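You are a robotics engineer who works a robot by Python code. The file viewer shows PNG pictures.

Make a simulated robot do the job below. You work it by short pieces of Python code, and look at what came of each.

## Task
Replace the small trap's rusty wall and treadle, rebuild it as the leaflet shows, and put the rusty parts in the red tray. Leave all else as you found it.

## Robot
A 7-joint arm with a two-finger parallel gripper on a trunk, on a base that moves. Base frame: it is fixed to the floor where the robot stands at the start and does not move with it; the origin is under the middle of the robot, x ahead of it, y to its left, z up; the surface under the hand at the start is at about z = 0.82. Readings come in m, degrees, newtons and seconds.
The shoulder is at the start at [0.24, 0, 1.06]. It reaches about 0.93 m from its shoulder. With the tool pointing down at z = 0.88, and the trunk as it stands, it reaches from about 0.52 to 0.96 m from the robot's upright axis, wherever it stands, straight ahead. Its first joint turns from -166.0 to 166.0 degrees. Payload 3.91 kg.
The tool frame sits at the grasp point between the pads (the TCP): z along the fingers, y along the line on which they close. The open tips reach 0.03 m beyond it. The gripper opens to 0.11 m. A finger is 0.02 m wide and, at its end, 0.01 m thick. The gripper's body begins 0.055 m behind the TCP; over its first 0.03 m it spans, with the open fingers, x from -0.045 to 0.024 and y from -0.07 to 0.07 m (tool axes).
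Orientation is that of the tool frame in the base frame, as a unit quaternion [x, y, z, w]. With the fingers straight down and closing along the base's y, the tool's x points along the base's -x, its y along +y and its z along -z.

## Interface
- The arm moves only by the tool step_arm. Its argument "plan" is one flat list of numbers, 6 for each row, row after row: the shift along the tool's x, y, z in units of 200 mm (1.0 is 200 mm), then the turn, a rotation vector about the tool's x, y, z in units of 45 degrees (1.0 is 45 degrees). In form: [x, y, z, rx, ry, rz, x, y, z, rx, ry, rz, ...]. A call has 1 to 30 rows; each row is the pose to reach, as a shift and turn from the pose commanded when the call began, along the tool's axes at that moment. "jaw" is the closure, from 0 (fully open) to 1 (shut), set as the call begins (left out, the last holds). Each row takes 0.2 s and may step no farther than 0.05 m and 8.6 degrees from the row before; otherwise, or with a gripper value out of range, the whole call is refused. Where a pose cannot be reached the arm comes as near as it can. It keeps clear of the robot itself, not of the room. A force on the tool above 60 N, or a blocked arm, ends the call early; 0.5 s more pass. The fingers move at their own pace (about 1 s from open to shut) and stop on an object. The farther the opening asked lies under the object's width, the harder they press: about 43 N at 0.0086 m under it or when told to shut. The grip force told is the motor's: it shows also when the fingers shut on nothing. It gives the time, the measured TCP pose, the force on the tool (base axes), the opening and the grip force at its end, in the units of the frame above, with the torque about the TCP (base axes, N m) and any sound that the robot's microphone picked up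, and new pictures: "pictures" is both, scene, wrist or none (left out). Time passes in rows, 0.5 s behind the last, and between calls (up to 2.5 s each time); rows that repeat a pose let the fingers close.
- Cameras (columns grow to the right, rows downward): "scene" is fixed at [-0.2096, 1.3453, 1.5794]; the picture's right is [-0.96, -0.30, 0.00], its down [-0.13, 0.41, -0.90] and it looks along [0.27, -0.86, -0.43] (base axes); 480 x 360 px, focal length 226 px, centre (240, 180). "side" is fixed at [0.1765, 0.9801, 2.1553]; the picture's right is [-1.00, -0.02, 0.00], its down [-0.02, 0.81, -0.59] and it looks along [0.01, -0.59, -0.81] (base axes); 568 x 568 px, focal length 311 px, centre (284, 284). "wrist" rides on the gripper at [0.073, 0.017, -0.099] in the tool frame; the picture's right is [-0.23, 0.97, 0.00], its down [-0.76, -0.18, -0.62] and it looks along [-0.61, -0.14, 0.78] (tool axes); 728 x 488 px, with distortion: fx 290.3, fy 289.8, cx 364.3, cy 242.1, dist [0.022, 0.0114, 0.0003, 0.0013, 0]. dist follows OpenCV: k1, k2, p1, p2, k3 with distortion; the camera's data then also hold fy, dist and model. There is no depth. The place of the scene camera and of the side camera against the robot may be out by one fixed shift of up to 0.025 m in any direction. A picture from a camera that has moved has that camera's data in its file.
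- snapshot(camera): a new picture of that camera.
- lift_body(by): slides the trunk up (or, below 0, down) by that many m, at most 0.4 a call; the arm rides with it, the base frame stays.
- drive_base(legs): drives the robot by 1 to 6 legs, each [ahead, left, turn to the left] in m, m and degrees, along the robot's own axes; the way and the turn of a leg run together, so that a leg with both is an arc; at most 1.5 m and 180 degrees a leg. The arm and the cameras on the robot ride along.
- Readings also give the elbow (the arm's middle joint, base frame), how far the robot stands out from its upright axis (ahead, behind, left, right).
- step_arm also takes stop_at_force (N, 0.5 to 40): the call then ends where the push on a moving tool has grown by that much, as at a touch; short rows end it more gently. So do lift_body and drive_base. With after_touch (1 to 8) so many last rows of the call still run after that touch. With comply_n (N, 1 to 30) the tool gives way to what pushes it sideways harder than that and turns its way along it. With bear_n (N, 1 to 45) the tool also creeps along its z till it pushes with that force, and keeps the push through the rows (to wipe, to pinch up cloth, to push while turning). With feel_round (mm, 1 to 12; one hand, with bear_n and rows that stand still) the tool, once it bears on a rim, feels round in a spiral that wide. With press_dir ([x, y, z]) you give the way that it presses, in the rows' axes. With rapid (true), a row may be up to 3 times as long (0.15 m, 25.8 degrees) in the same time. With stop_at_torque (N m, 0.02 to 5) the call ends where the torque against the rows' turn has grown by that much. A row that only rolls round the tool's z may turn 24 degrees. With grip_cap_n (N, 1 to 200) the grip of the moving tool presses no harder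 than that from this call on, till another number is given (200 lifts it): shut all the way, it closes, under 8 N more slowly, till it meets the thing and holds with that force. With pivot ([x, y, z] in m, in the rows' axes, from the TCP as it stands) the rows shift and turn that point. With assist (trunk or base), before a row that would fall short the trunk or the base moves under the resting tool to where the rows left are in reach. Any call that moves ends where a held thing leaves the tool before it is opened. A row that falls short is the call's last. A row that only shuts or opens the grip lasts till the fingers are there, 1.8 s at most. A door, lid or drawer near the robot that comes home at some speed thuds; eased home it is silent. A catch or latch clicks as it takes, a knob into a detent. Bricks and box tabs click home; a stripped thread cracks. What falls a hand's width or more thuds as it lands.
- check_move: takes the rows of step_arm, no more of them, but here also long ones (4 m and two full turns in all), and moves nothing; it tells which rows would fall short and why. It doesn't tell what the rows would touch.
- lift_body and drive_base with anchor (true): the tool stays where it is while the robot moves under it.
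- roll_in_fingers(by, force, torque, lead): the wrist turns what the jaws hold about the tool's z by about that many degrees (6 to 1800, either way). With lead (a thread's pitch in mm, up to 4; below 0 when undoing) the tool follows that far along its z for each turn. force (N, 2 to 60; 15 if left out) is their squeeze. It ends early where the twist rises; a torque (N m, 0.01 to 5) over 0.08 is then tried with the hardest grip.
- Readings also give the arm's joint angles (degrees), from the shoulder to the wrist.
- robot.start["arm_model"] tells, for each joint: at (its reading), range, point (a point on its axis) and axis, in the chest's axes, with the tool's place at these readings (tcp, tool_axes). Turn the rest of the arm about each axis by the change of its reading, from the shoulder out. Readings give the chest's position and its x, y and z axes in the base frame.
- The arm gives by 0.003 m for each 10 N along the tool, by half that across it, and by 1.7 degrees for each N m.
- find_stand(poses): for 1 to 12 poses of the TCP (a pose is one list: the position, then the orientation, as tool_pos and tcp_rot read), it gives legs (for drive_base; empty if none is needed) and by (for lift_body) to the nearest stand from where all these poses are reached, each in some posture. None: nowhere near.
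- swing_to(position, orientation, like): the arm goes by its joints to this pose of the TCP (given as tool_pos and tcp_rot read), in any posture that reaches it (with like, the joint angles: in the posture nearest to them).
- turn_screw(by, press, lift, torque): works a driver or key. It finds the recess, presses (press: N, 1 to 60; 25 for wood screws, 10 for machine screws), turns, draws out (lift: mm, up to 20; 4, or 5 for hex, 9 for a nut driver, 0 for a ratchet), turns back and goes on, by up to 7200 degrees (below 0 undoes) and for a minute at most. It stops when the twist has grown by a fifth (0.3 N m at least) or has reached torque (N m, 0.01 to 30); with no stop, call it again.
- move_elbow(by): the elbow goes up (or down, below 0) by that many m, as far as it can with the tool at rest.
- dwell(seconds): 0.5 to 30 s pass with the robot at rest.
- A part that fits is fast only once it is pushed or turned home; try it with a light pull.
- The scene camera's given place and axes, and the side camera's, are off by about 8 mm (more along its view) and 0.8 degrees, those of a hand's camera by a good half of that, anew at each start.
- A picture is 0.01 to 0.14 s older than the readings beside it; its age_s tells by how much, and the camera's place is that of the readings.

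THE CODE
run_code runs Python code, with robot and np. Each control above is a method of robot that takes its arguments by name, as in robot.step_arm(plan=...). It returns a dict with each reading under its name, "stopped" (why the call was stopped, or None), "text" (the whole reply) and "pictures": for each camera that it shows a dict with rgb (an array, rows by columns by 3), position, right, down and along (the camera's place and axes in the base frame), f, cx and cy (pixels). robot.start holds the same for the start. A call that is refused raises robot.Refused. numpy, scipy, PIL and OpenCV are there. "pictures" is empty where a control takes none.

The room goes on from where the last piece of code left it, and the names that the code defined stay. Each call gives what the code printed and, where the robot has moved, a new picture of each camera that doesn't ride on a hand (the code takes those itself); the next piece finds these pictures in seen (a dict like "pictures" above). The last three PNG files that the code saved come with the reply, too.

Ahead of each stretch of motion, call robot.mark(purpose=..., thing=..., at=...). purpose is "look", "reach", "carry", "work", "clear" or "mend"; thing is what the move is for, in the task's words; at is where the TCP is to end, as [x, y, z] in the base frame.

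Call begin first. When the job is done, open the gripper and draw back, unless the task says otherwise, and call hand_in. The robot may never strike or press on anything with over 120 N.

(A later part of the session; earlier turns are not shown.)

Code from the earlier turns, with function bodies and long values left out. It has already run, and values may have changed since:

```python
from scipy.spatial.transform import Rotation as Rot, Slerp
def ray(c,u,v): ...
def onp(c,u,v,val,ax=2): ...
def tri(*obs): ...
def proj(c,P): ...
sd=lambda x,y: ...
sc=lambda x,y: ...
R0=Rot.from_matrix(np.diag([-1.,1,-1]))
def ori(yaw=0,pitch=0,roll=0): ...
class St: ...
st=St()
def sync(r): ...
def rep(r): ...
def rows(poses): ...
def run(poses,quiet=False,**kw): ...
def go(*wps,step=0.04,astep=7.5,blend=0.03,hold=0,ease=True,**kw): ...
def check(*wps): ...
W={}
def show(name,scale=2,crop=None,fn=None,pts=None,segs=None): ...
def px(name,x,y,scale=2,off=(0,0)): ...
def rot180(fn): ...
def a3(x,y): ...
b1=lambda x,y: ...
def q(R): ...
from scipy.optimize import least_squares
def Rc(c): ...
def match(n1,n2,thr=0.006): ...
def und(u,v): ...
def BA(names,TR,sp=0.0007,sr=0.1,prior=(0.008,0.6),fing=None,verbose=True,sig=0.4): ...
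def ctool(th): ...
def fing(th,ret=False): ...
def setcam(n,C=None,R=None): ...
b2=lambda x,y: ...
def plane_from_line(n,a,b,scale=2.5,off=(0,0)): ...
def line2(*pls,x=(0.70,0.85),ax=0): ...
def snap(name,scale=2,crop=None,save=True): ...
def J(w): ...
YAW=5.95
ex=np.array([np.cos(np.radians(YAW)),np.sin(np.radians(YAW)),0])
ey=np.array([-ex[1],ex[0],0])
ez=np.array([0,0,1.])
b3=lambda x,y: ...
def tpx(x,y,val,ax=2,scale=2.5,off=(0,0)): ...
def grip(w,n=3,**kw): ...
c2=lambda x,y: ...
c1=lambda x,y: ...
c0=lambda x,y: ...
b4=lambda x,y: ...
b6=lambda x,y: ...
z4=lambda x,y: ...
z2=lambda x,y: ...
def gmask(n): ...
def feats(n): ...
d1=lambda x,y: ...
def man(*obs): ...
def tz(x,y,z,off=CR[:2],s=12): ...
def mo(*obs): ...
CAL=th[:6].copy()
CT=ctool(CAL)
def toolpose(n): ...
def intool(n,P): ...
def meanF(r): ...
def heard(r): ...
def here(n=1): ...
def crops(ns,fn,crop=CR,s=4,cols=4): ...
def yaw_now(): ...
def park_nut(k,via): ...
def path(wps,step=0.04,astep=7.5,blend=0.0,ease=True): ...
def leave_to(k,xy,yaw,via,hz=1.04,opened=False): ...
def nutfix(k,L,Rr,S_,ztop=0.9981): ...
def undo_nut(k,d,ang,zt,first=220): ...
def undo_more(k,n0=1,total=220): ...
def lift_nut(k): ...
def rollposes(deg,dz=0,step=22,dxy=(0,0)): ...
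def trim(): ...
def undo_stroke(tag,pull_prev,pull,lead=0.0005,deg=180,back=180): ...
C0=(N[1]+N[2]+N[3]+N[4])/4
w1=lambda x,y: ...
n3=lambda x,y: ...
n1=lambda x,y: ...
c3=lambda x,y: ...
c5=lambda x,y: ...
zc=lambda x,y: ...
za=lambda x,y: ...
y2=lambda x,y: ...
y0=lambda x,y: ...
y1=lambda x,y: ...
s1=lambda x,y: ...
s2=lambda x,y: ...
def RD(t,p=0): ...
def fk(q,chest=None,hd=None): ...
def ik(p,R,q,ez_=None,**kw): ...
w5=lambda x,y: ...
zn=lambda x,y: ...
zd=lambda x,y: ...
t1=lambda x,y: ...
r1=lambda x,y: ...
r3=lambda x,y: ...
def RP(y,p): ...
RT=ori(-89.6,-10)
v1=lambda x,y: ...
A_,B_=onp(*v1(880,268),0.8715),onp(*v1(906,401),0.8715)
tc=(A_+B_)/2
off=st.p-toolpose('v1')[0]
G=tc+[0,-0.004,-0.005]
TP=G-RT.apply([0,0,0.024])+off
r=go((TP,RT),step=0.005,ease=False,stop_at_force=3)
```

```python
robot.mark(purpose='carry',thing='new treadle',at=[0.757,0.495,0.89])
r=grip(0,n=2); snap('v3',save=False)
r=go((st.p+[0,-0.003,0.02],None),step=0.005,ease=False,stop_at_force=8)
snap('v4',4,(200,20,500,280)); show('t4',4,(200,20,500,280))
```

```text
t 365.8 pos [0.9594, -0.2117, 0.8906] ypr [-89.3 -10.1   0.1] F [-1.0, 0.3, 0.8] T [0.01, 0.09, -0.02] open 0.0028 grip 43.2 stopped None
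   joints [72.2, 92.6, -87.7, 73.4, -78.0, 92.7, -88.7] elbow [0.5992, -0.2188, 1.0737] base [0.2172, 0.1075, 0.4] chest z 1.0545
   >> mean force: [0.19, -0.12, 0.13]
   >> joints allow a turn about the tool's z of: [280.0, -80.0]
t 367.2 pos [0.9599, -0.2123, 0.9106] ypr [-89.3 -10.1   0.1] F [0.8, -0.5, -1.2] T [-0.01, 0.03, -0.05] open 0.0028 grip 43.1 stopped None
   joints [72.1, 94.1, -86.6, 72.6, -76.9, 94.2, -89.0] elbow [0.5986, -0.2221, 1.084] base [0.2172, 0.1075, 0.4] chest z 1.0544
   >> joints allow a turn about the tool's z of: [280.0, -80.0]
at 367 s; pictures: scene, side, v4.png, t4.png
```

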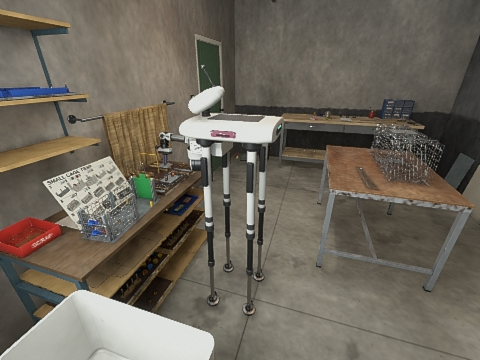

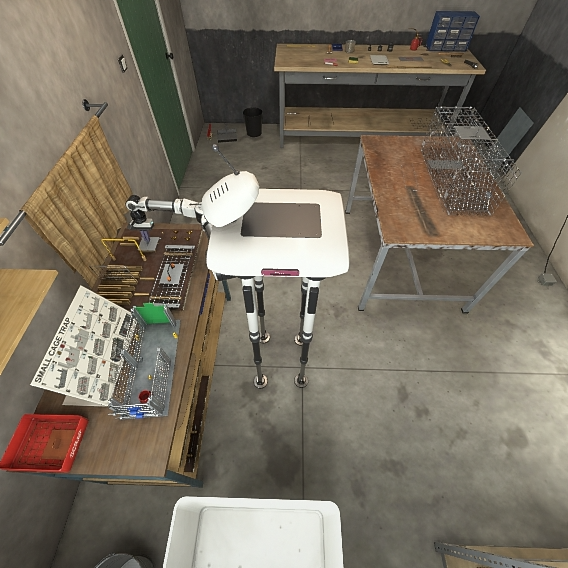

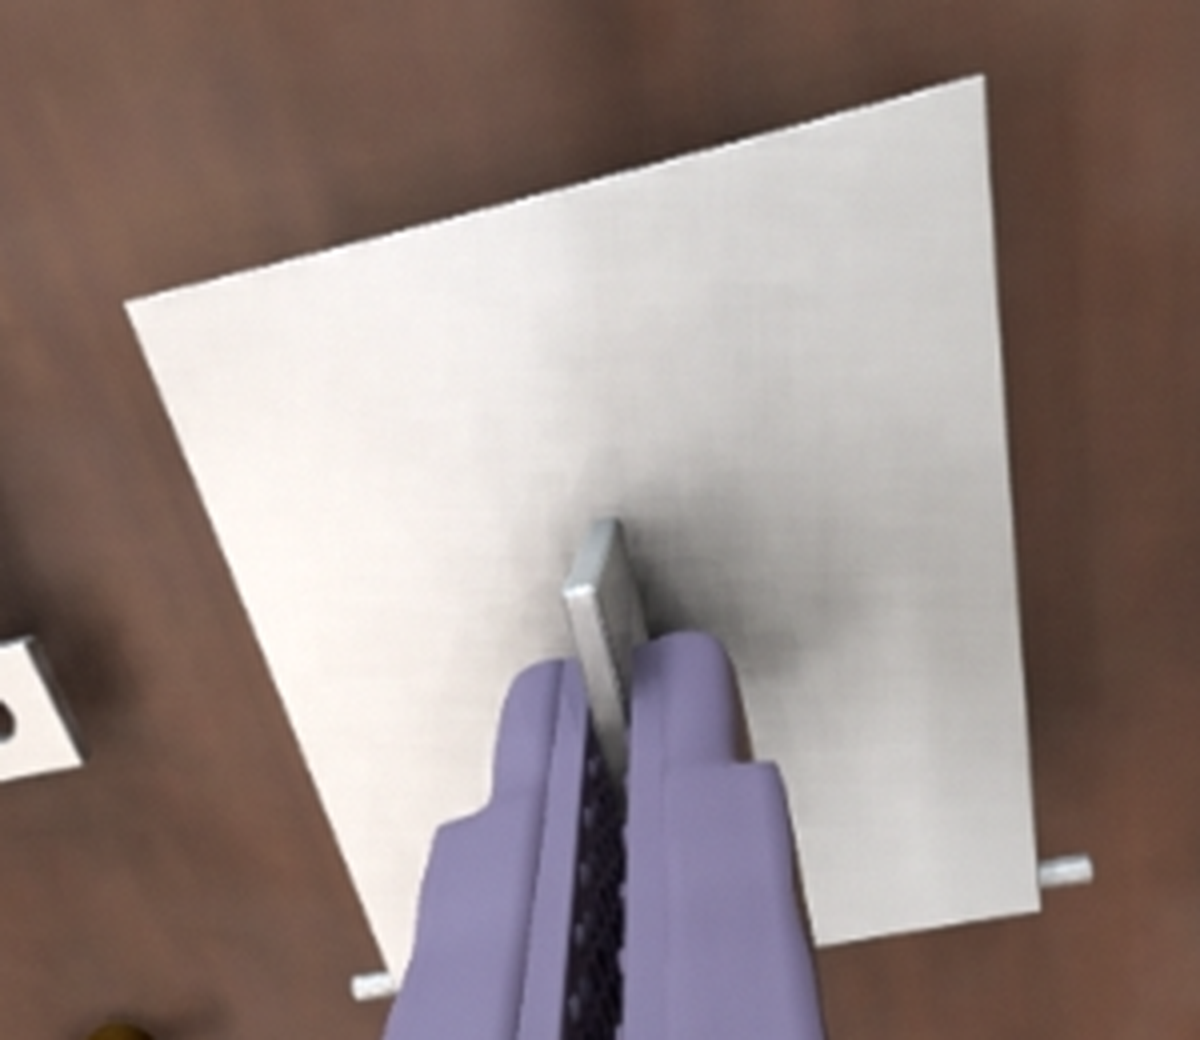

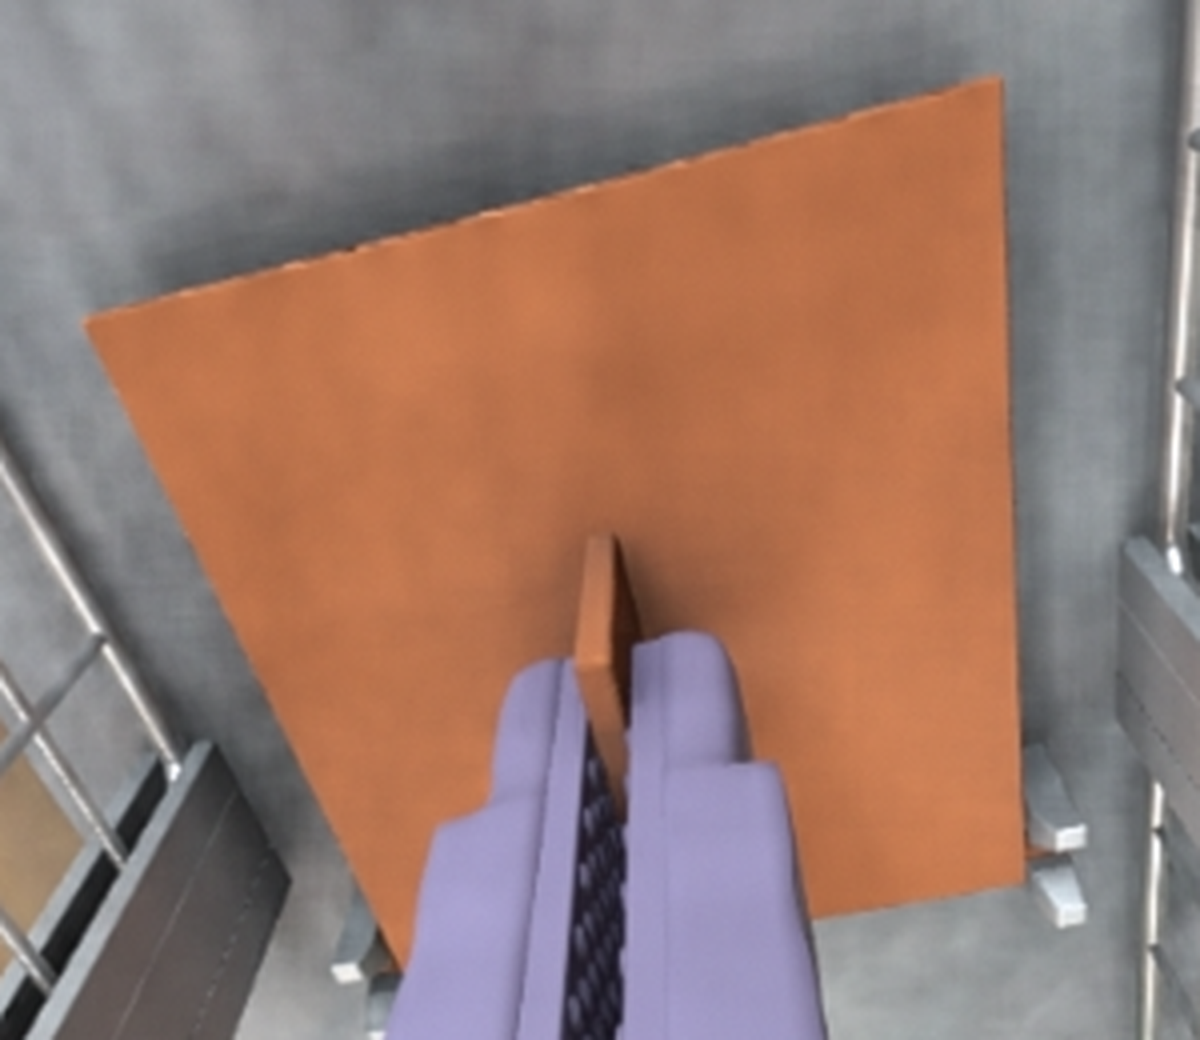

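```python
TM=np.array([[-.048,.05,0],[.048,.05,0],[.048,-.05,0],[-.0565,-.0465,-.002],[.0565,-.0465,-.002],[0,.0155,.03],[0,.0155,0]])
def pnp(M,uv,p0,R0_,cam=None):
    cam=cam or CT
    f=lambda x:(proj(cam,(Rot.from_rotvec(x[3:])*R0_).apply(M)+x[:3])-uv).ravel()
    s=least_squares(f,np.r_[p0,0,0,0],x_scale=[.001]*3+[.01]*3); return s.x[:3],Rot.from_rotvec(s.x[3:])*R0_,s.fun
def uvs(L,s,off=(0,0)): return (np.array(L,float)+.5)/s-.5+np.array(off)
Rin0=ori(-90).inv()
pn,Rn,e=pnp(TM,uvs([(124,302),(985,74),(1040,910),(352,990),(1092,868),(578,594),(610,520)],4,(200,20)),[0,0,0.046],RT.inv()); print(pn,np.degrees((Rn*RT).as_rotvec()),e.round(1))
po,Ro,e=pnp(TM,uvs([(554,248),(1128,98),(1141,600),(725,653),(1172,577),(870,465),(877,385)],2.5),[0,0,0.046],Rin0); print(po,np.degrees((Ro*Rin0.inv()).as_rotvec()),e.round(1))
pt,Rtl=toolpose('t4'); Pw=pt+Rtl.apply(po); Rw=Rtl*Ro; print('old treadle',Pw,Rw.as_euler('ZYX',degrees=True), (Pw-C0)@ex,(Pw-C0)@ey)
Rw=Rot.from_euler('z',YAW,degrees=True); Pw=C0+ey*((Pw-C0)@ey)+ez*Pw[2]
Rtt=Rw*Rn.inv(); Ptt=Pw-Rtt.apply(pn); print(Ptt,(Rtt*R0.inv()).as_euler('ZYX',degrees=True))
wps=[([st.p[0]-0.005,st.p[1]-0.01,1.0],None),([0.84,-0.15,1.09],None),([0.79,0.30,1.09],Rtt),(Ptt+[0,0,0.19],Rtt),(Ptt+ez*0.075,Rtt)]
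ps=path(wps,0.04,7,0.04); check(*ps[:30]); print(len(ps))
```

```text
[ 0.0001 -0.0001  0.0476] [-1.0572  1.2004 -0.4856] [-0.2  0.3  0.4  0.1 -0.5 -0.6  0.1 -0.4  0.7  0.6  0.4 -0.6 -1.1  0.5]
[-0.0001 -0.0002  0.046 ] [-0.6464  1.2449  0.0853] [-0.8  1.   0.7  0.8 -0.5 -0.1 -0.2 -0.5  1.   0.1 -0.1 -1.3 -0.1 -0.2]
old treadle [0.7579 0.5059 0.841 ] [ 5.2532 -1.2315  1.2533] 0.0008485496888374987 0.021217697185295176
[0.7588 0.4987 0.888 ] [-84.1301   8.7948  -1.1356]
every row is in reach
27
at 367 s; pictures: scene, side
```

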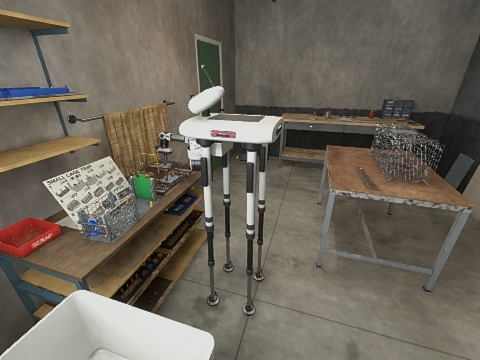

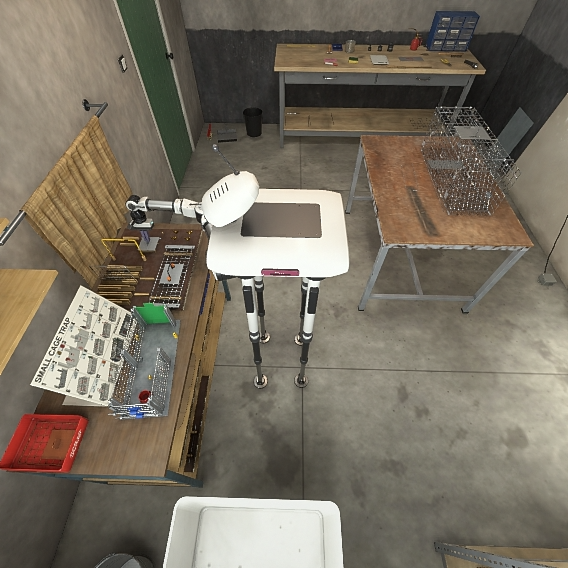

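```python
Rtt=ori(YAW-90,-9.8); Ptt=Pw-Rtt.apply(pn); print(Ptt)
wps=[([st.p[0]-0.005,st.p[1]-0.01,1.0],None),([0.84,-0.15,1.09],None),([0.79,0.30,1.09],Rtt),(Ptt+[0,0,0.19],Rtt),(Ptt+ez*0.05,Rtt)]
r=go(*wps,step=0.04,astep=7,blend=0.035)
snap('v5',2.5)
```

```text
[0.758  0.4977 0.8879]
t 373.1 pos [0.756, 0.4966, 0.9384] ypr [-83.9  -9.8   0.3] F [-1.0, 0.3, -0.3] T [0.01, -0.02, 0.03] open 0.0028 grip 42.6 stopped None
   joints [7.2, 101.7, -85.1, 109.8, -78.8, 80.8, 7.3] elbow [0.8098, 0.1024, 1.1308] base [0.2172, 0.1075, 0.4] chest z 1.0532
   >> joints allow a turn about the tool's z of: [170.0, -180.0]
at 373 s; pictures: scene, side, v5.png
```

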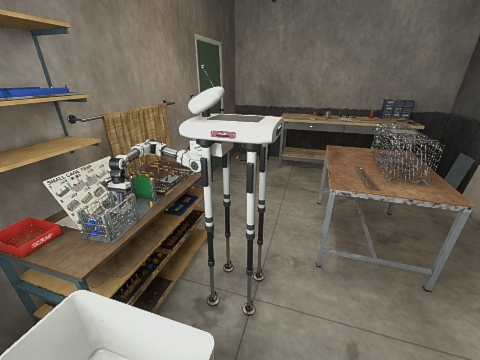

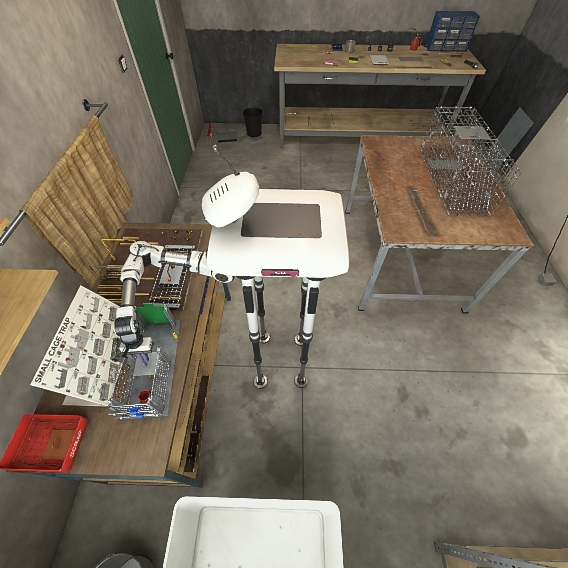

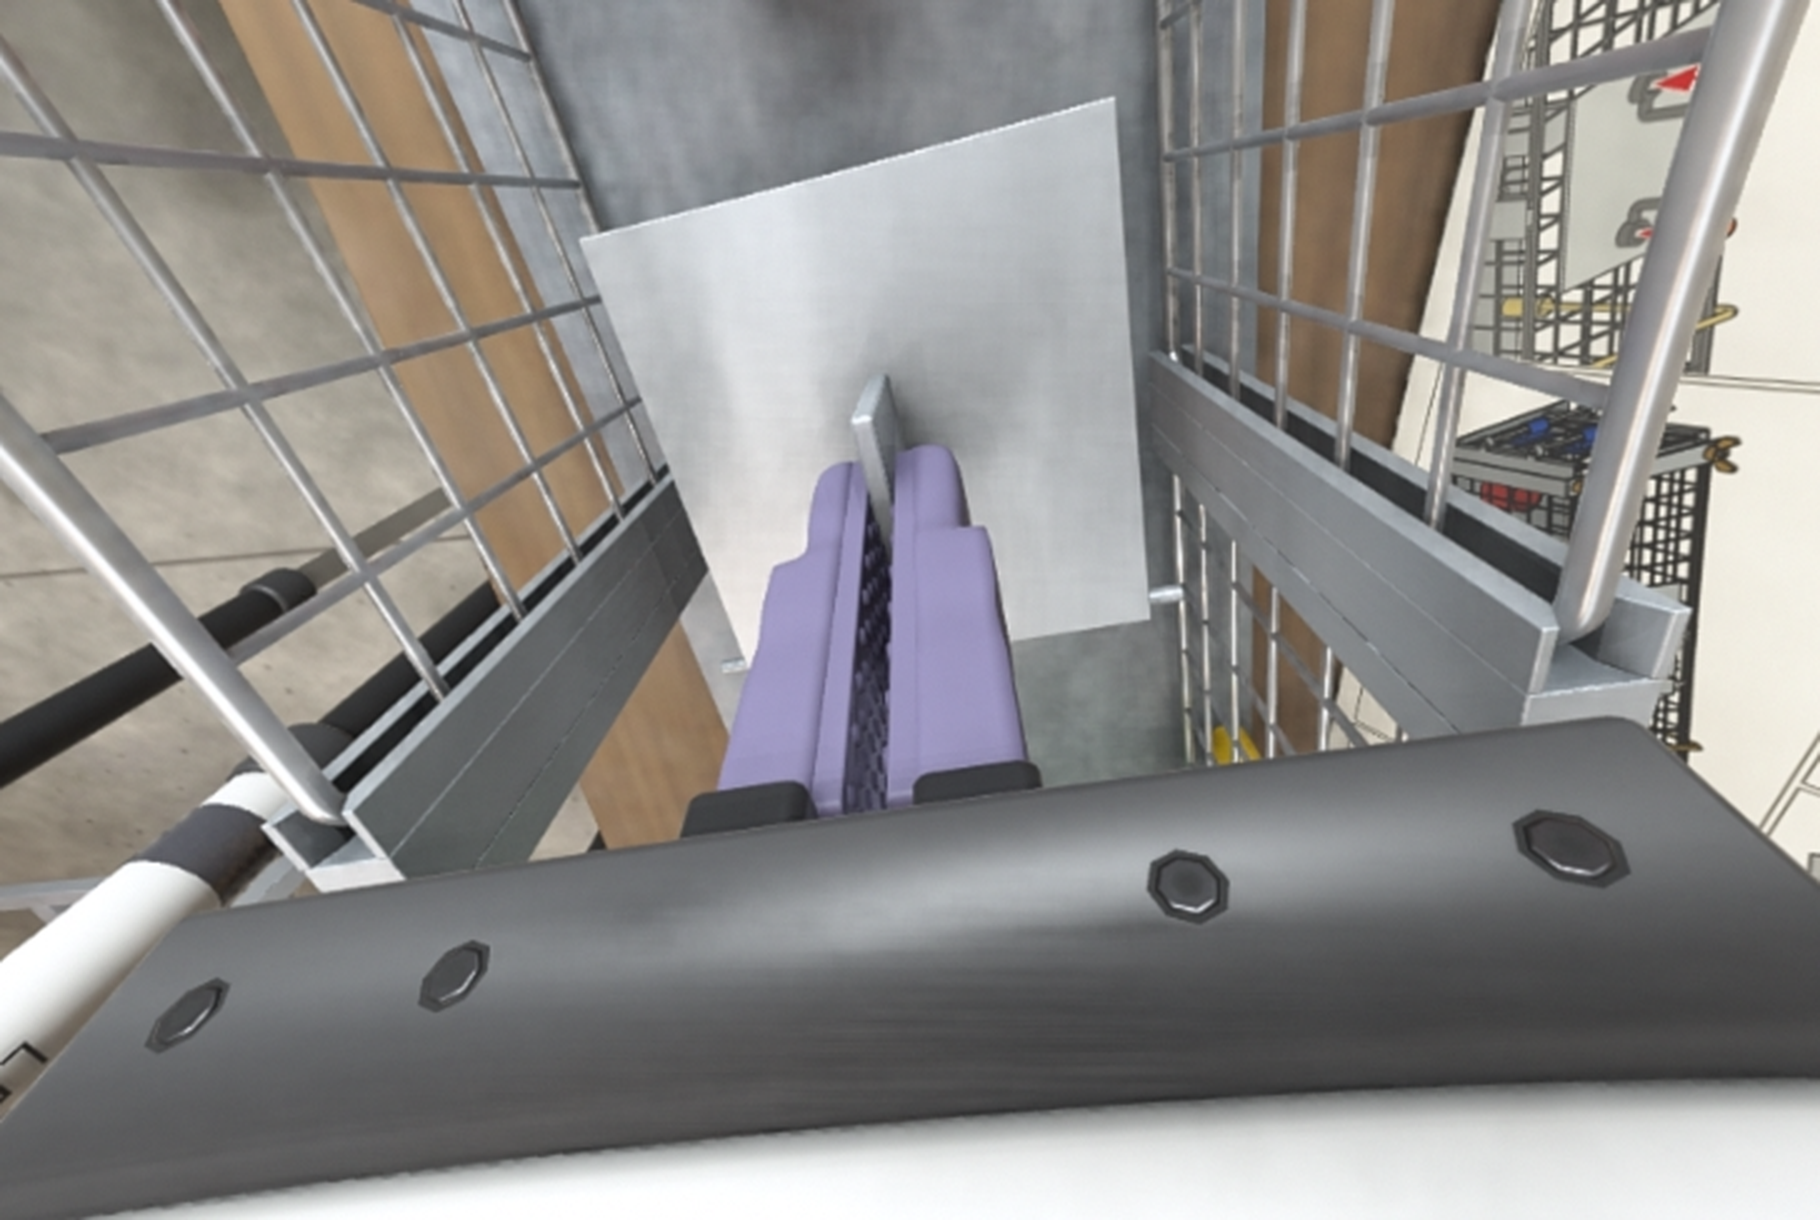

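```python
def localBA(ns,thr=0.003,extra=[],maxm=80,minbase=0.015):
    T=[]
    for i,a in enumerate(ns):
        for b in ns[i+1:]:
            if np.linalg.norm(W[a]['position']-W[b]['position'])<minbase: continue
            m=match(a,b,thr)
            # drop what rides with the hand
            m=[t for t in m if np.hypot(t[0][0][1]-t[0][1][1],t[0][0][2]-t[0][1][2])>2.5]
            if len(m)>maxm: m=[m[k] for k in np.random.RandomState(0).choice(len(m),maxm,replace=False)]
            if b==ns[-1]: print(a,len(m),end='; ')
            T+=m
    fix=lambda th:np.r_[(th[:3]-CAL[:3])/1e-5,(th[3:6]-CAL[3:])/1e-5]
    th,X,cm,r=BA(ns,T+extra,fing=fix,sr=0.2,sp=0.0009,verbose=False)
    print('\nmedian',np.median(np.linalg.norm(r,axis=1)))
    for i,n in enumerate(ns):
        setcam(n,cm[0][i],cm[1][i]); p=th[6+6*i:12+6*i]; print(n,np.round(p[:3]*1000,1),np.round(np.degrees(p[3:]),2),end=' | ')
    print(); return X
ns=['a3','c0','d1','r1','r2','r3','w1','w4','t7','t1','t2','t3','t4','t5','v5']
X=localBA(ns)
pt,Rtl=toolpose('t4'); Pw=pt+Rtl.apply(po); Rw=Rtl*Ro
def treadle_err(n):
    p,R=toolpose(n); P=p+R.apply(pn); Rn_=R*Rn
    ax_new=P+Rn_.apply(TM[3:5]); ax_old=Pw+Rw.apply(TM[3:5]); d=ax_old-ax_new
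    print('tool',p,'axle ends need (ex,ey,z):',np.c_[d@ex,d@ey,d[:,2]]); return d
d=treadle_err('v5')
```

```text
a3 6; c0 2; d1 2; r1 11; r2 24; r3 17; w1 0; w4 0; t7 12; t1 36; t2 80; t3 29; t4 24; t5 80; 
median 0.09841648899710063
a3 [ 0.5 -1.2 -0.2] [ 0.13  0.22 -0.11] | c0 [ 4.  -0.1  1.9] [ 0.08  0.58 -0.3 ] | d1 [-1.2 -0.4 -0.3] [-0.18 -0.34 -0.31] | r1 [-0.1  0.5  0.8] [ 0.09 -0.15 -0.02] | r2 [ 0.2  0.8 -0.3] [-0.05 -0.12 -0.14] | r3 [-0.1  1.6 -0.7] [-0.07 -0.15 -0.12] | w1 [ 1.1 -1.3 -0. ] [0.07 0.06 0.13] | w4 [0.  0.5 0.5] [ 0.01  0.11 -0.27] | t7 [-1.8 -0.5 -1.1] [ 0.22 -0.43  0.02] | t1 [ 0.3 -0.5 -0.3] [ 0.1  -0.31 -0.04] | t2 [0.2 0.3 0.1] [-0.22  0.11  0.09] | t3 [-1.1 -0.4  0.4] [ 0.07 -0.14  0.07] | t4 [-0.7  0.3 -0.8] [ 0.18 -0.09  0.26] | t5 [-0.8  0.4 -0.1] [-0.06 -0.17  0.21] | v5 [-0.5  0.1 -0. ] [-0.12 -0.17  0.17] | 
tool [0.7565 0.4969 0.9383] axle ends need (ex,ey,z): [[ 0.0011  0.0019 -0.0514]
 [ 0.0011  0.0006 -0.0517]]
at 373 s; pictures: none, as the robot has not moved
```

```python
p=st.p+ex*0.001+ey*0.0012
r=go((p-ez*0.005,None),(p-ez*0.037,None),step=0.005,ease=False,blend=0,stop_at_force=3)
snap('v6',5,(250,150,500,300)); d=treadle_err('v6')
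```

```text
t 375.1 pos [0.7575, 0.4979, 0.9003] ypr [-83.9  -9.8   0.3] F [0.1, -0.8, -1.1] T [-0.01, 0.01, 0.0] open 0.0028 grip 42.8 stopped None
   joints [6.8, 99.2, -89.0, 110.6, -82.6, 77.9, 7.9] elbow [0.8149, 0.1047, 1.1118] base [0.2172, 0.1075, 0.4] chest z 1.0532
   >> joints allow a turn about the tool's z of: [170.0, -180.0]
tool [0.7576 0.4978 0.9   ] axle ends need (ex,ey,z): [[ 0.      0.0008 -0.0131]
 [ 0.     -0.0002 -0.0132]]
at 375 s; pictures: scene, side, v6.png
```

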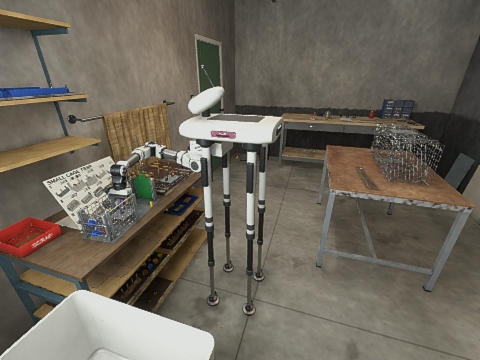

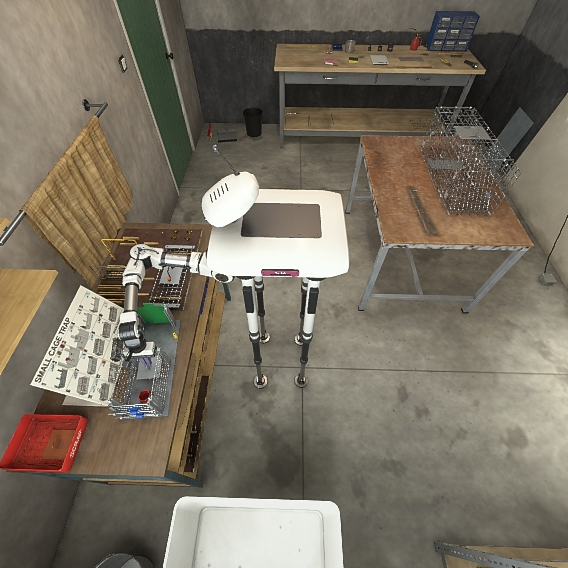

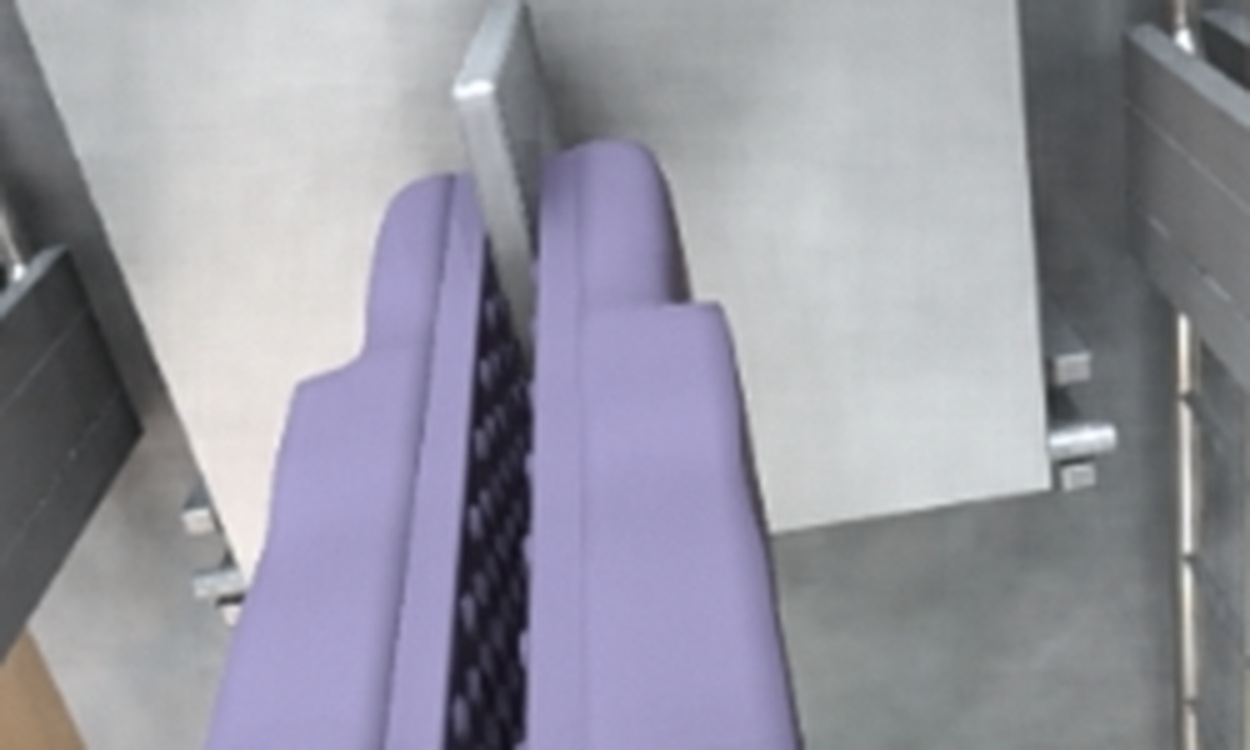

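```python
robot.mark(purpose='work',thing='new treadle',at=[0.758,0.498,0.887])
r=go((st.p-ez*0.018,None),step=0.002,ease=False,stop_at_force=5)
snap('v7',5,(250,150,500,300)); d=treadle_err('v7')
```

```text
END OFF by 0.0055
t 377.6 pos [0.7584, 0.4963, 0.8876] ypr [-83.9  -9.8  -0.1] F [0.2, -0.1, 1.2] T [-0.03, 0.02, -0.02] open 0.0028 grip 42.7 stopped stopped in row 9: the force on the tool changed by as much as was asked; the commanded pose now lies on the row's line, as far along as the tool got
   joints [6.7, 98.3, -90.3, 110.8, -83.6, 77.0, 8.0] elbow [0.8174, 0.1083, 1.1069] base [0.2172, 0.1075, 0.4] chest z 1.0532
   >> joints allow a turn about the tool's z of: [170.0, -180.0]
   >> stopped in row 9: the force on the tool changed by as much as was asked; the commanded pose now lies on the row's line, as far along as the tool got
tool [0.7579 0.498  0.8873] axle ends need (ex,ey,z): [[ 0.      0.0007 -0.0008]
 [-0.     -0.0004 -0.0001]]
at 378 s; pictures: scene, side, v7.png
```

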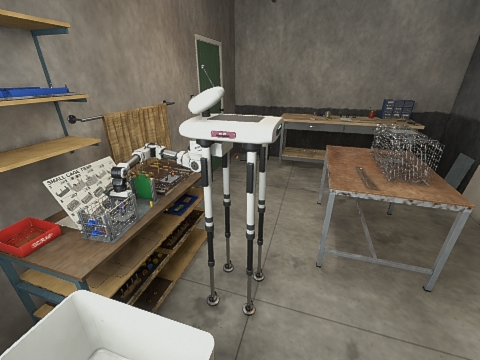

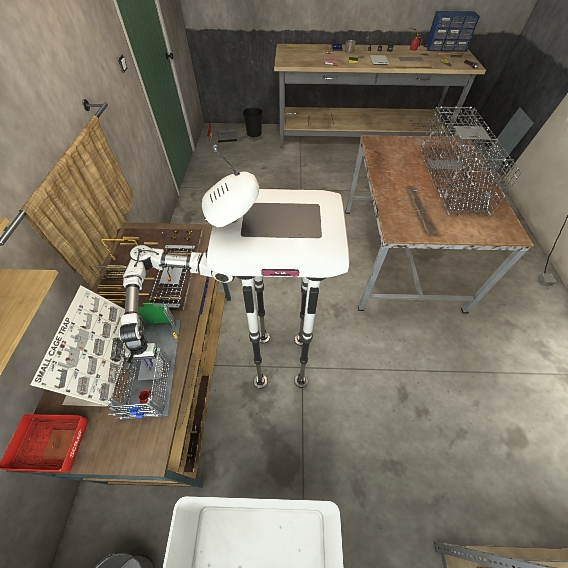

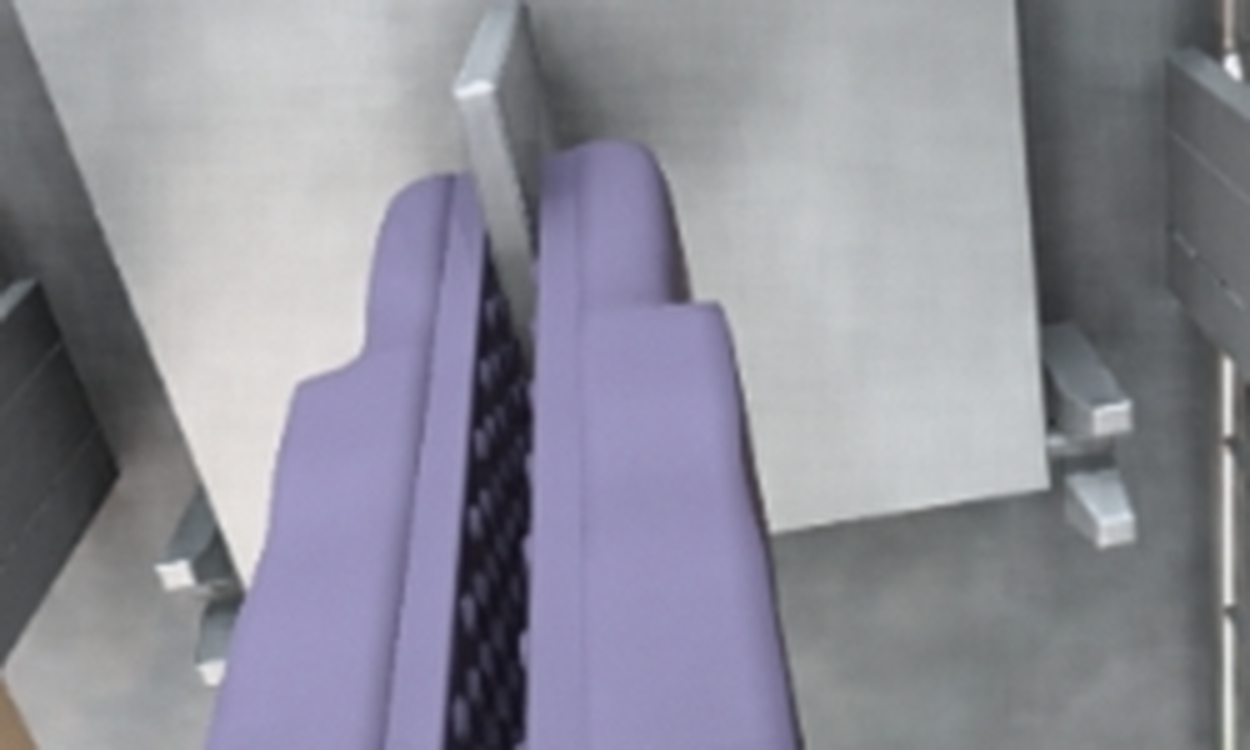

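```python
robot.mark(purpose='clear',thing='new treadle',at=[0.758,0.49,1.02])
grip(0.02,n=1,quiet=True); snap('v8',save=False)
p0=st.p.copy()
ps=[(p0+ez*d,st.R) for d in (0.006,0.018,0.034,0.055,0.08,0.105,0.125,0.133)]
r=run(ps,quiet=True); snap('v9',2.5)
for a in [((1176,39),(1183,487))]: pass
print('slot',tri(y2(195,92),y0(287,103)),tri(y2(307,62),y0(335,100)))
print([onp(*y2(*a),0.855) for a in [(207,95),(198,1172),(307,65),(266,1160)]])
```

```text
slot (array([0.9584, 0.0395, 0.8536]), [0.0004, 0.0004]) (array([0.9577, 0.0532, 0.8568]), [0.0013, 0.0013])
[array([0.9594, 0.041 , 0.855 ]), array([1.1378, 0.0426, 0.855 ]), array([0.9594, 0.0545, 0.855 ]), array([1.138 , 0.0561, 0.855 ])]
at 380 s; pictures: scene, side, v9.png
```

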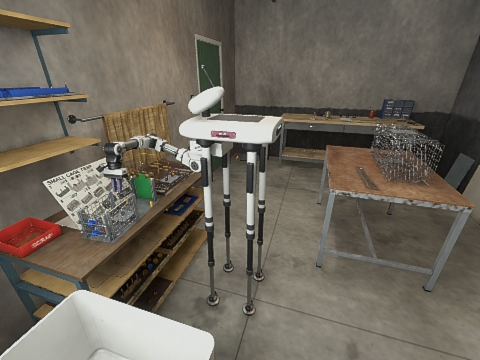

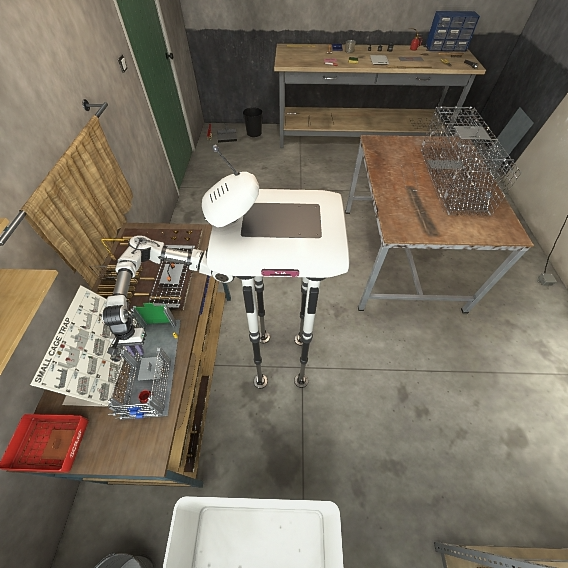

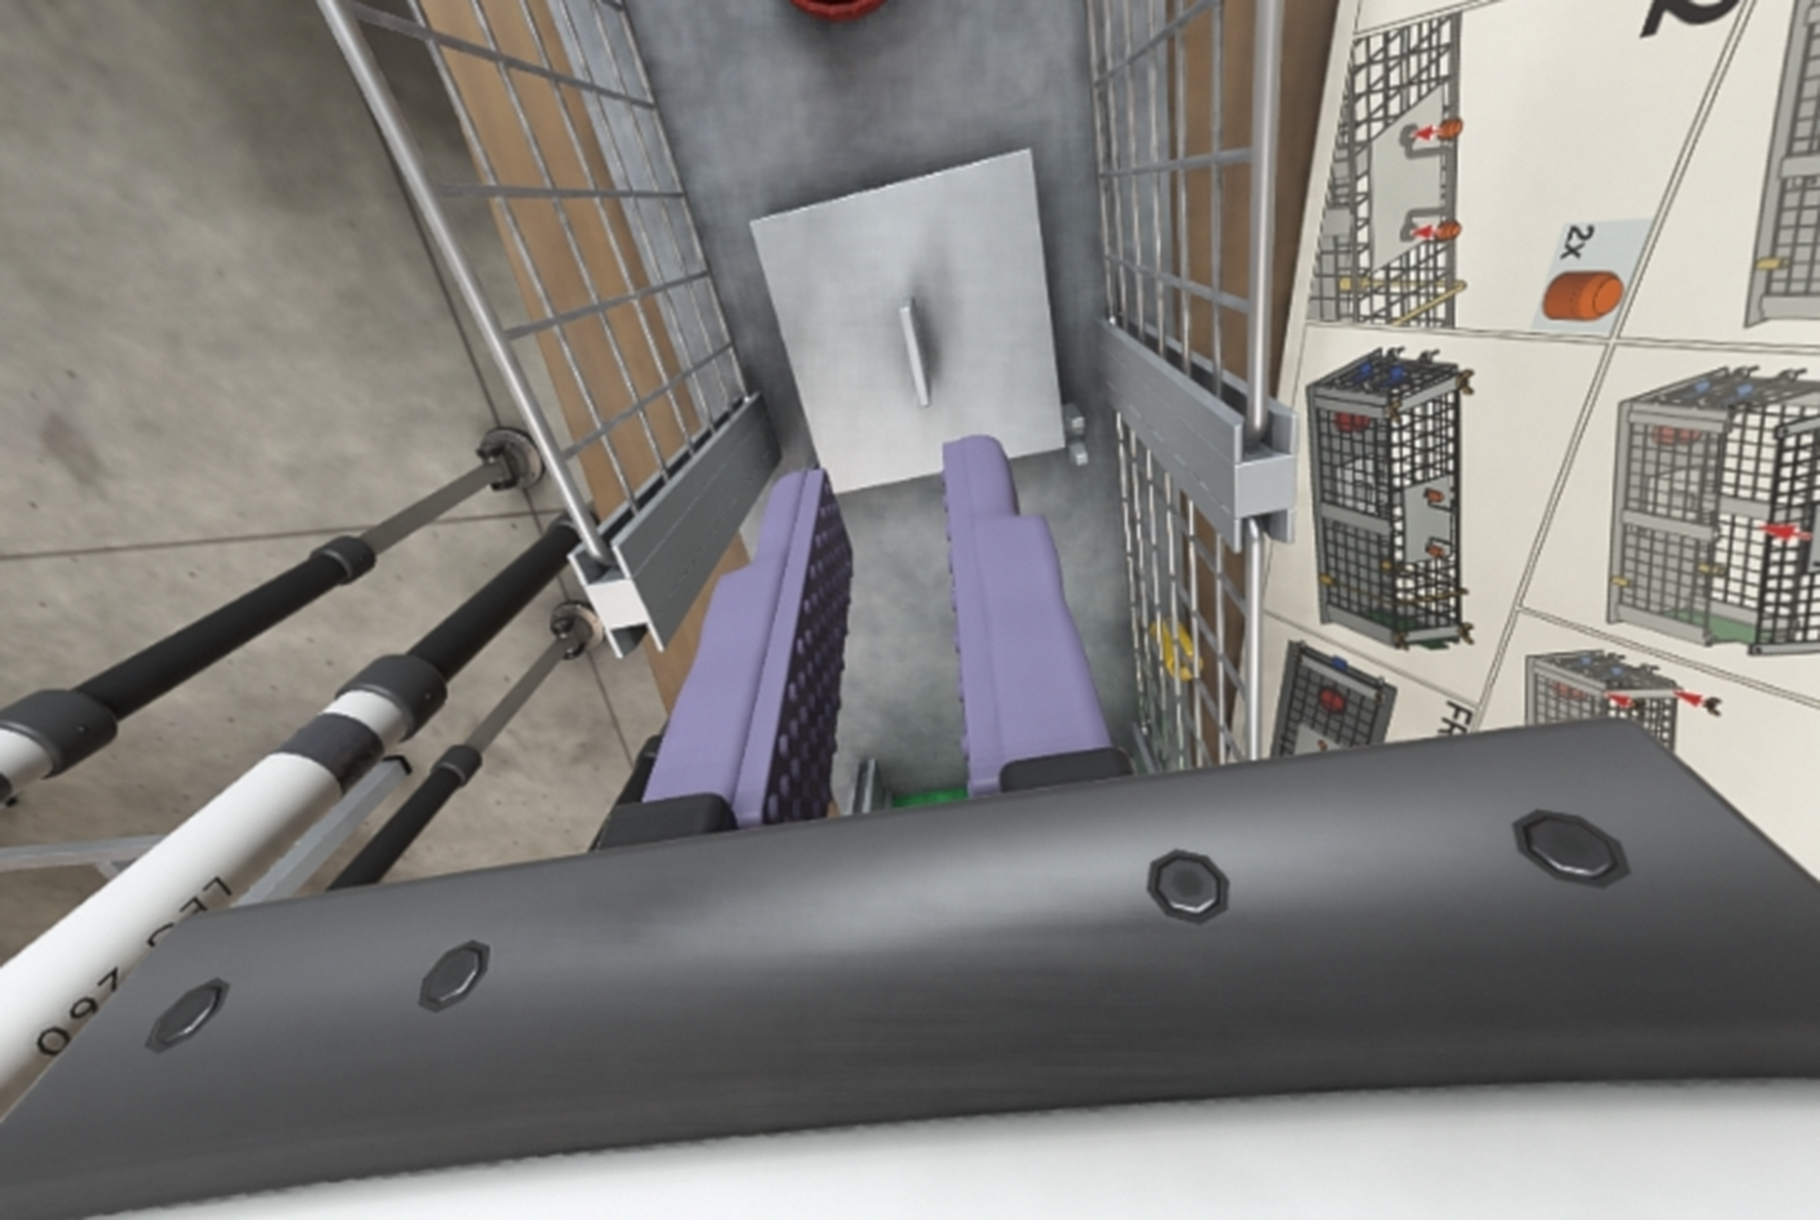

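```python
RW=ori(0.5)
NW=np.array([1.0493,0.0495,0])
robot.mark(purpose='reach',thing='new wall',at=[1.049,0.05,0.965])
r=go((st.p+[0.005,-0.02,0.05],ori(-80,-8)),([0.86,0.19,1.075],ori(-38)),(NW+[-0.02,0.005,1.065],RW),(NW+ez*1.03,RW),jaw=J(0.035),blend=0.05,step=0.045)
snap('x1',2.5)
```

```text
t 384.1 pos [1.0468, 0.051, 1.0309] ypr [0.2 0.2 0.1] F [-0.4, -0.4, -0.6] T [0.01, 0.04, 0.05] open 0.0351 grip 0.1 stopped None
   joints [44.0, 104.4, -81.0, 73.3, -78.5, 102.3, -148.5] elbow [0.7307, -0.1066, 1.1502] base [0.2172, 0.1075, 0.4] chest z 1.0555
   >> joints allow a turn about the tool's z of: [320.0, -20.0]
at 384 s; pictures: scene, side, x1.png
```

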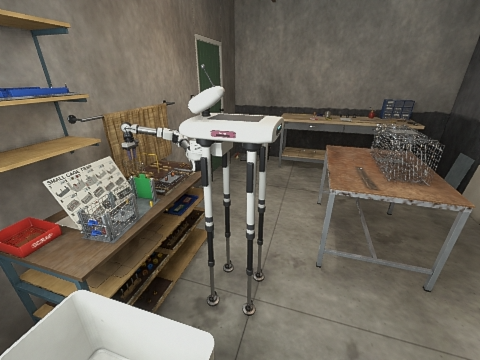

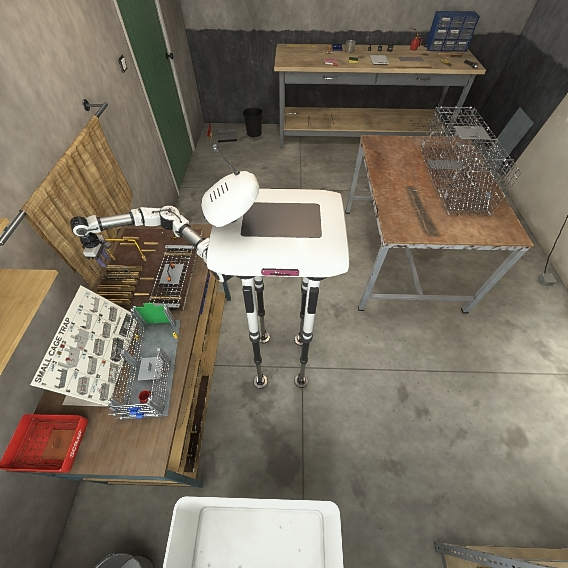

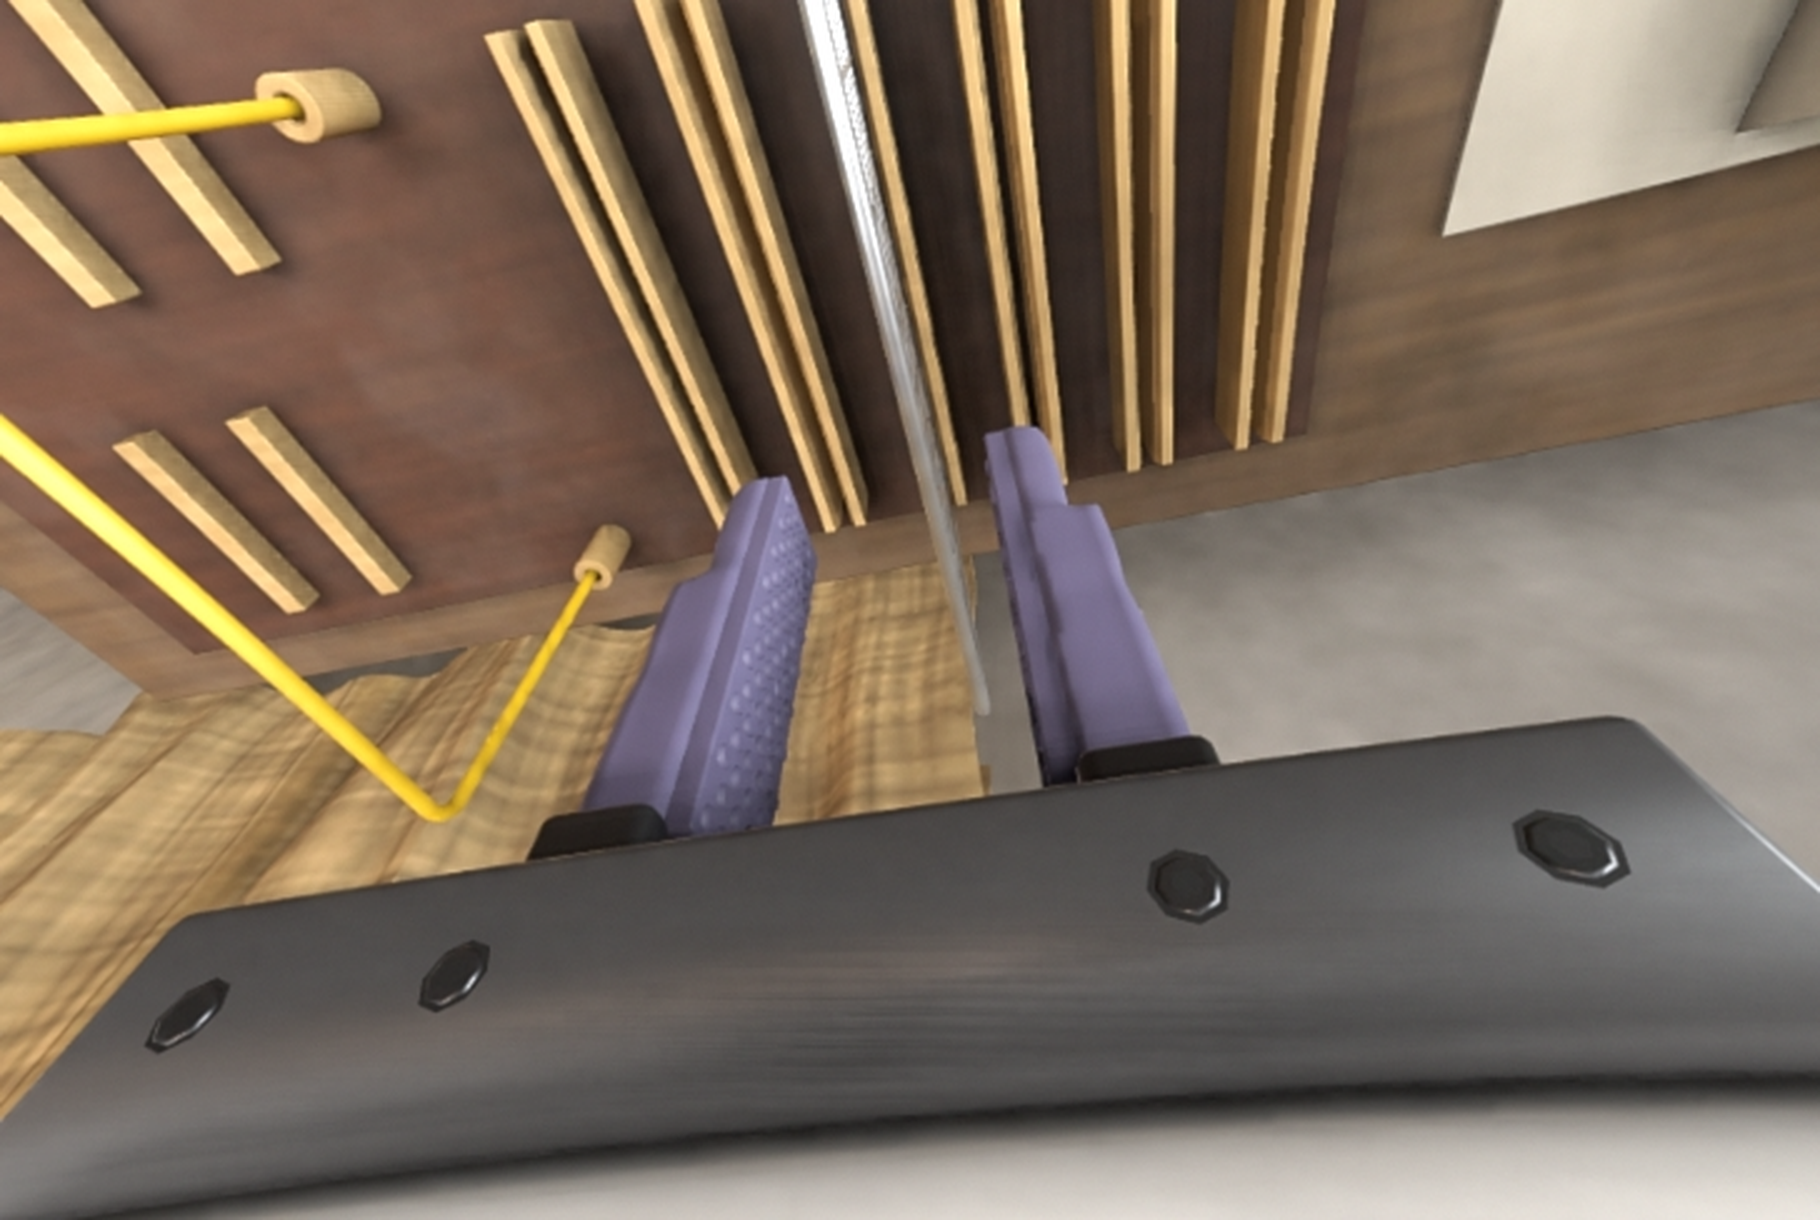

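```python
zt=toolpose('x1')[0][2]; print(toolpose('x1')[0],st.p)
print('rod',tpx(820,5,zt-0.977),tpx(983,713,zt-0.976))
a,b=tpx(860,5,zt-0.855),tpx(961,503,zt-0.855); print('strip',a,b)
dy=(a[1]+b[1])/2-0.00675+0.0005; dx=tpx(983,713,zt-0.976)[0]+0.089; print(dx,dy)
p=st.p+st.R.apply([np.clip(dx,-.004,.004),dy,0]); p[2]=0.964
r=go((p+ez*0.04,None),(p,None),step=0.02,blend=0.01,quiet=True)
robot.mark(purpose='carry',thing='new wall',at=[0.697,0.381,0.958])
r=grip(0,n=2); snap('x2',2.5); show('w3',2.5)
```

```text
[1.0461 0.0503 1.0313] [1.0493 0.0495 1.03  ]
rod [0.0707 0.0048 0.0543] [-0.0903  0.0042  0.0553]
strip [0.0715 0.0049 0.1763] [-0.0919  0.0045  0.1763]
-0.0013012975415842565 -0.0015558598067413475
t 386.6 pos [1.0477, 0.0478, 0.9631] ypr [ 0.6  0.3 -0. ] F [0.0, 0.4, -0.1] T [-0.01, -0.01, -0.02] open 0.0027 grip 43.5 stopped None
   joints [45.5, 99.3, -84.5, 77.3, -82.1, 97.1, -147.6] elbow [0.7267, -0.116, 1.1148] base [0.2172, 0.1075, 0.4] chest z 1.0555
   >> mean force: [0.08, 0.04, 0.24]
   >> joints allow a turn about the tool's z of: [330.0, -20.0]
at 387 s; pictures: scene, side, x2.png, w3.png
```

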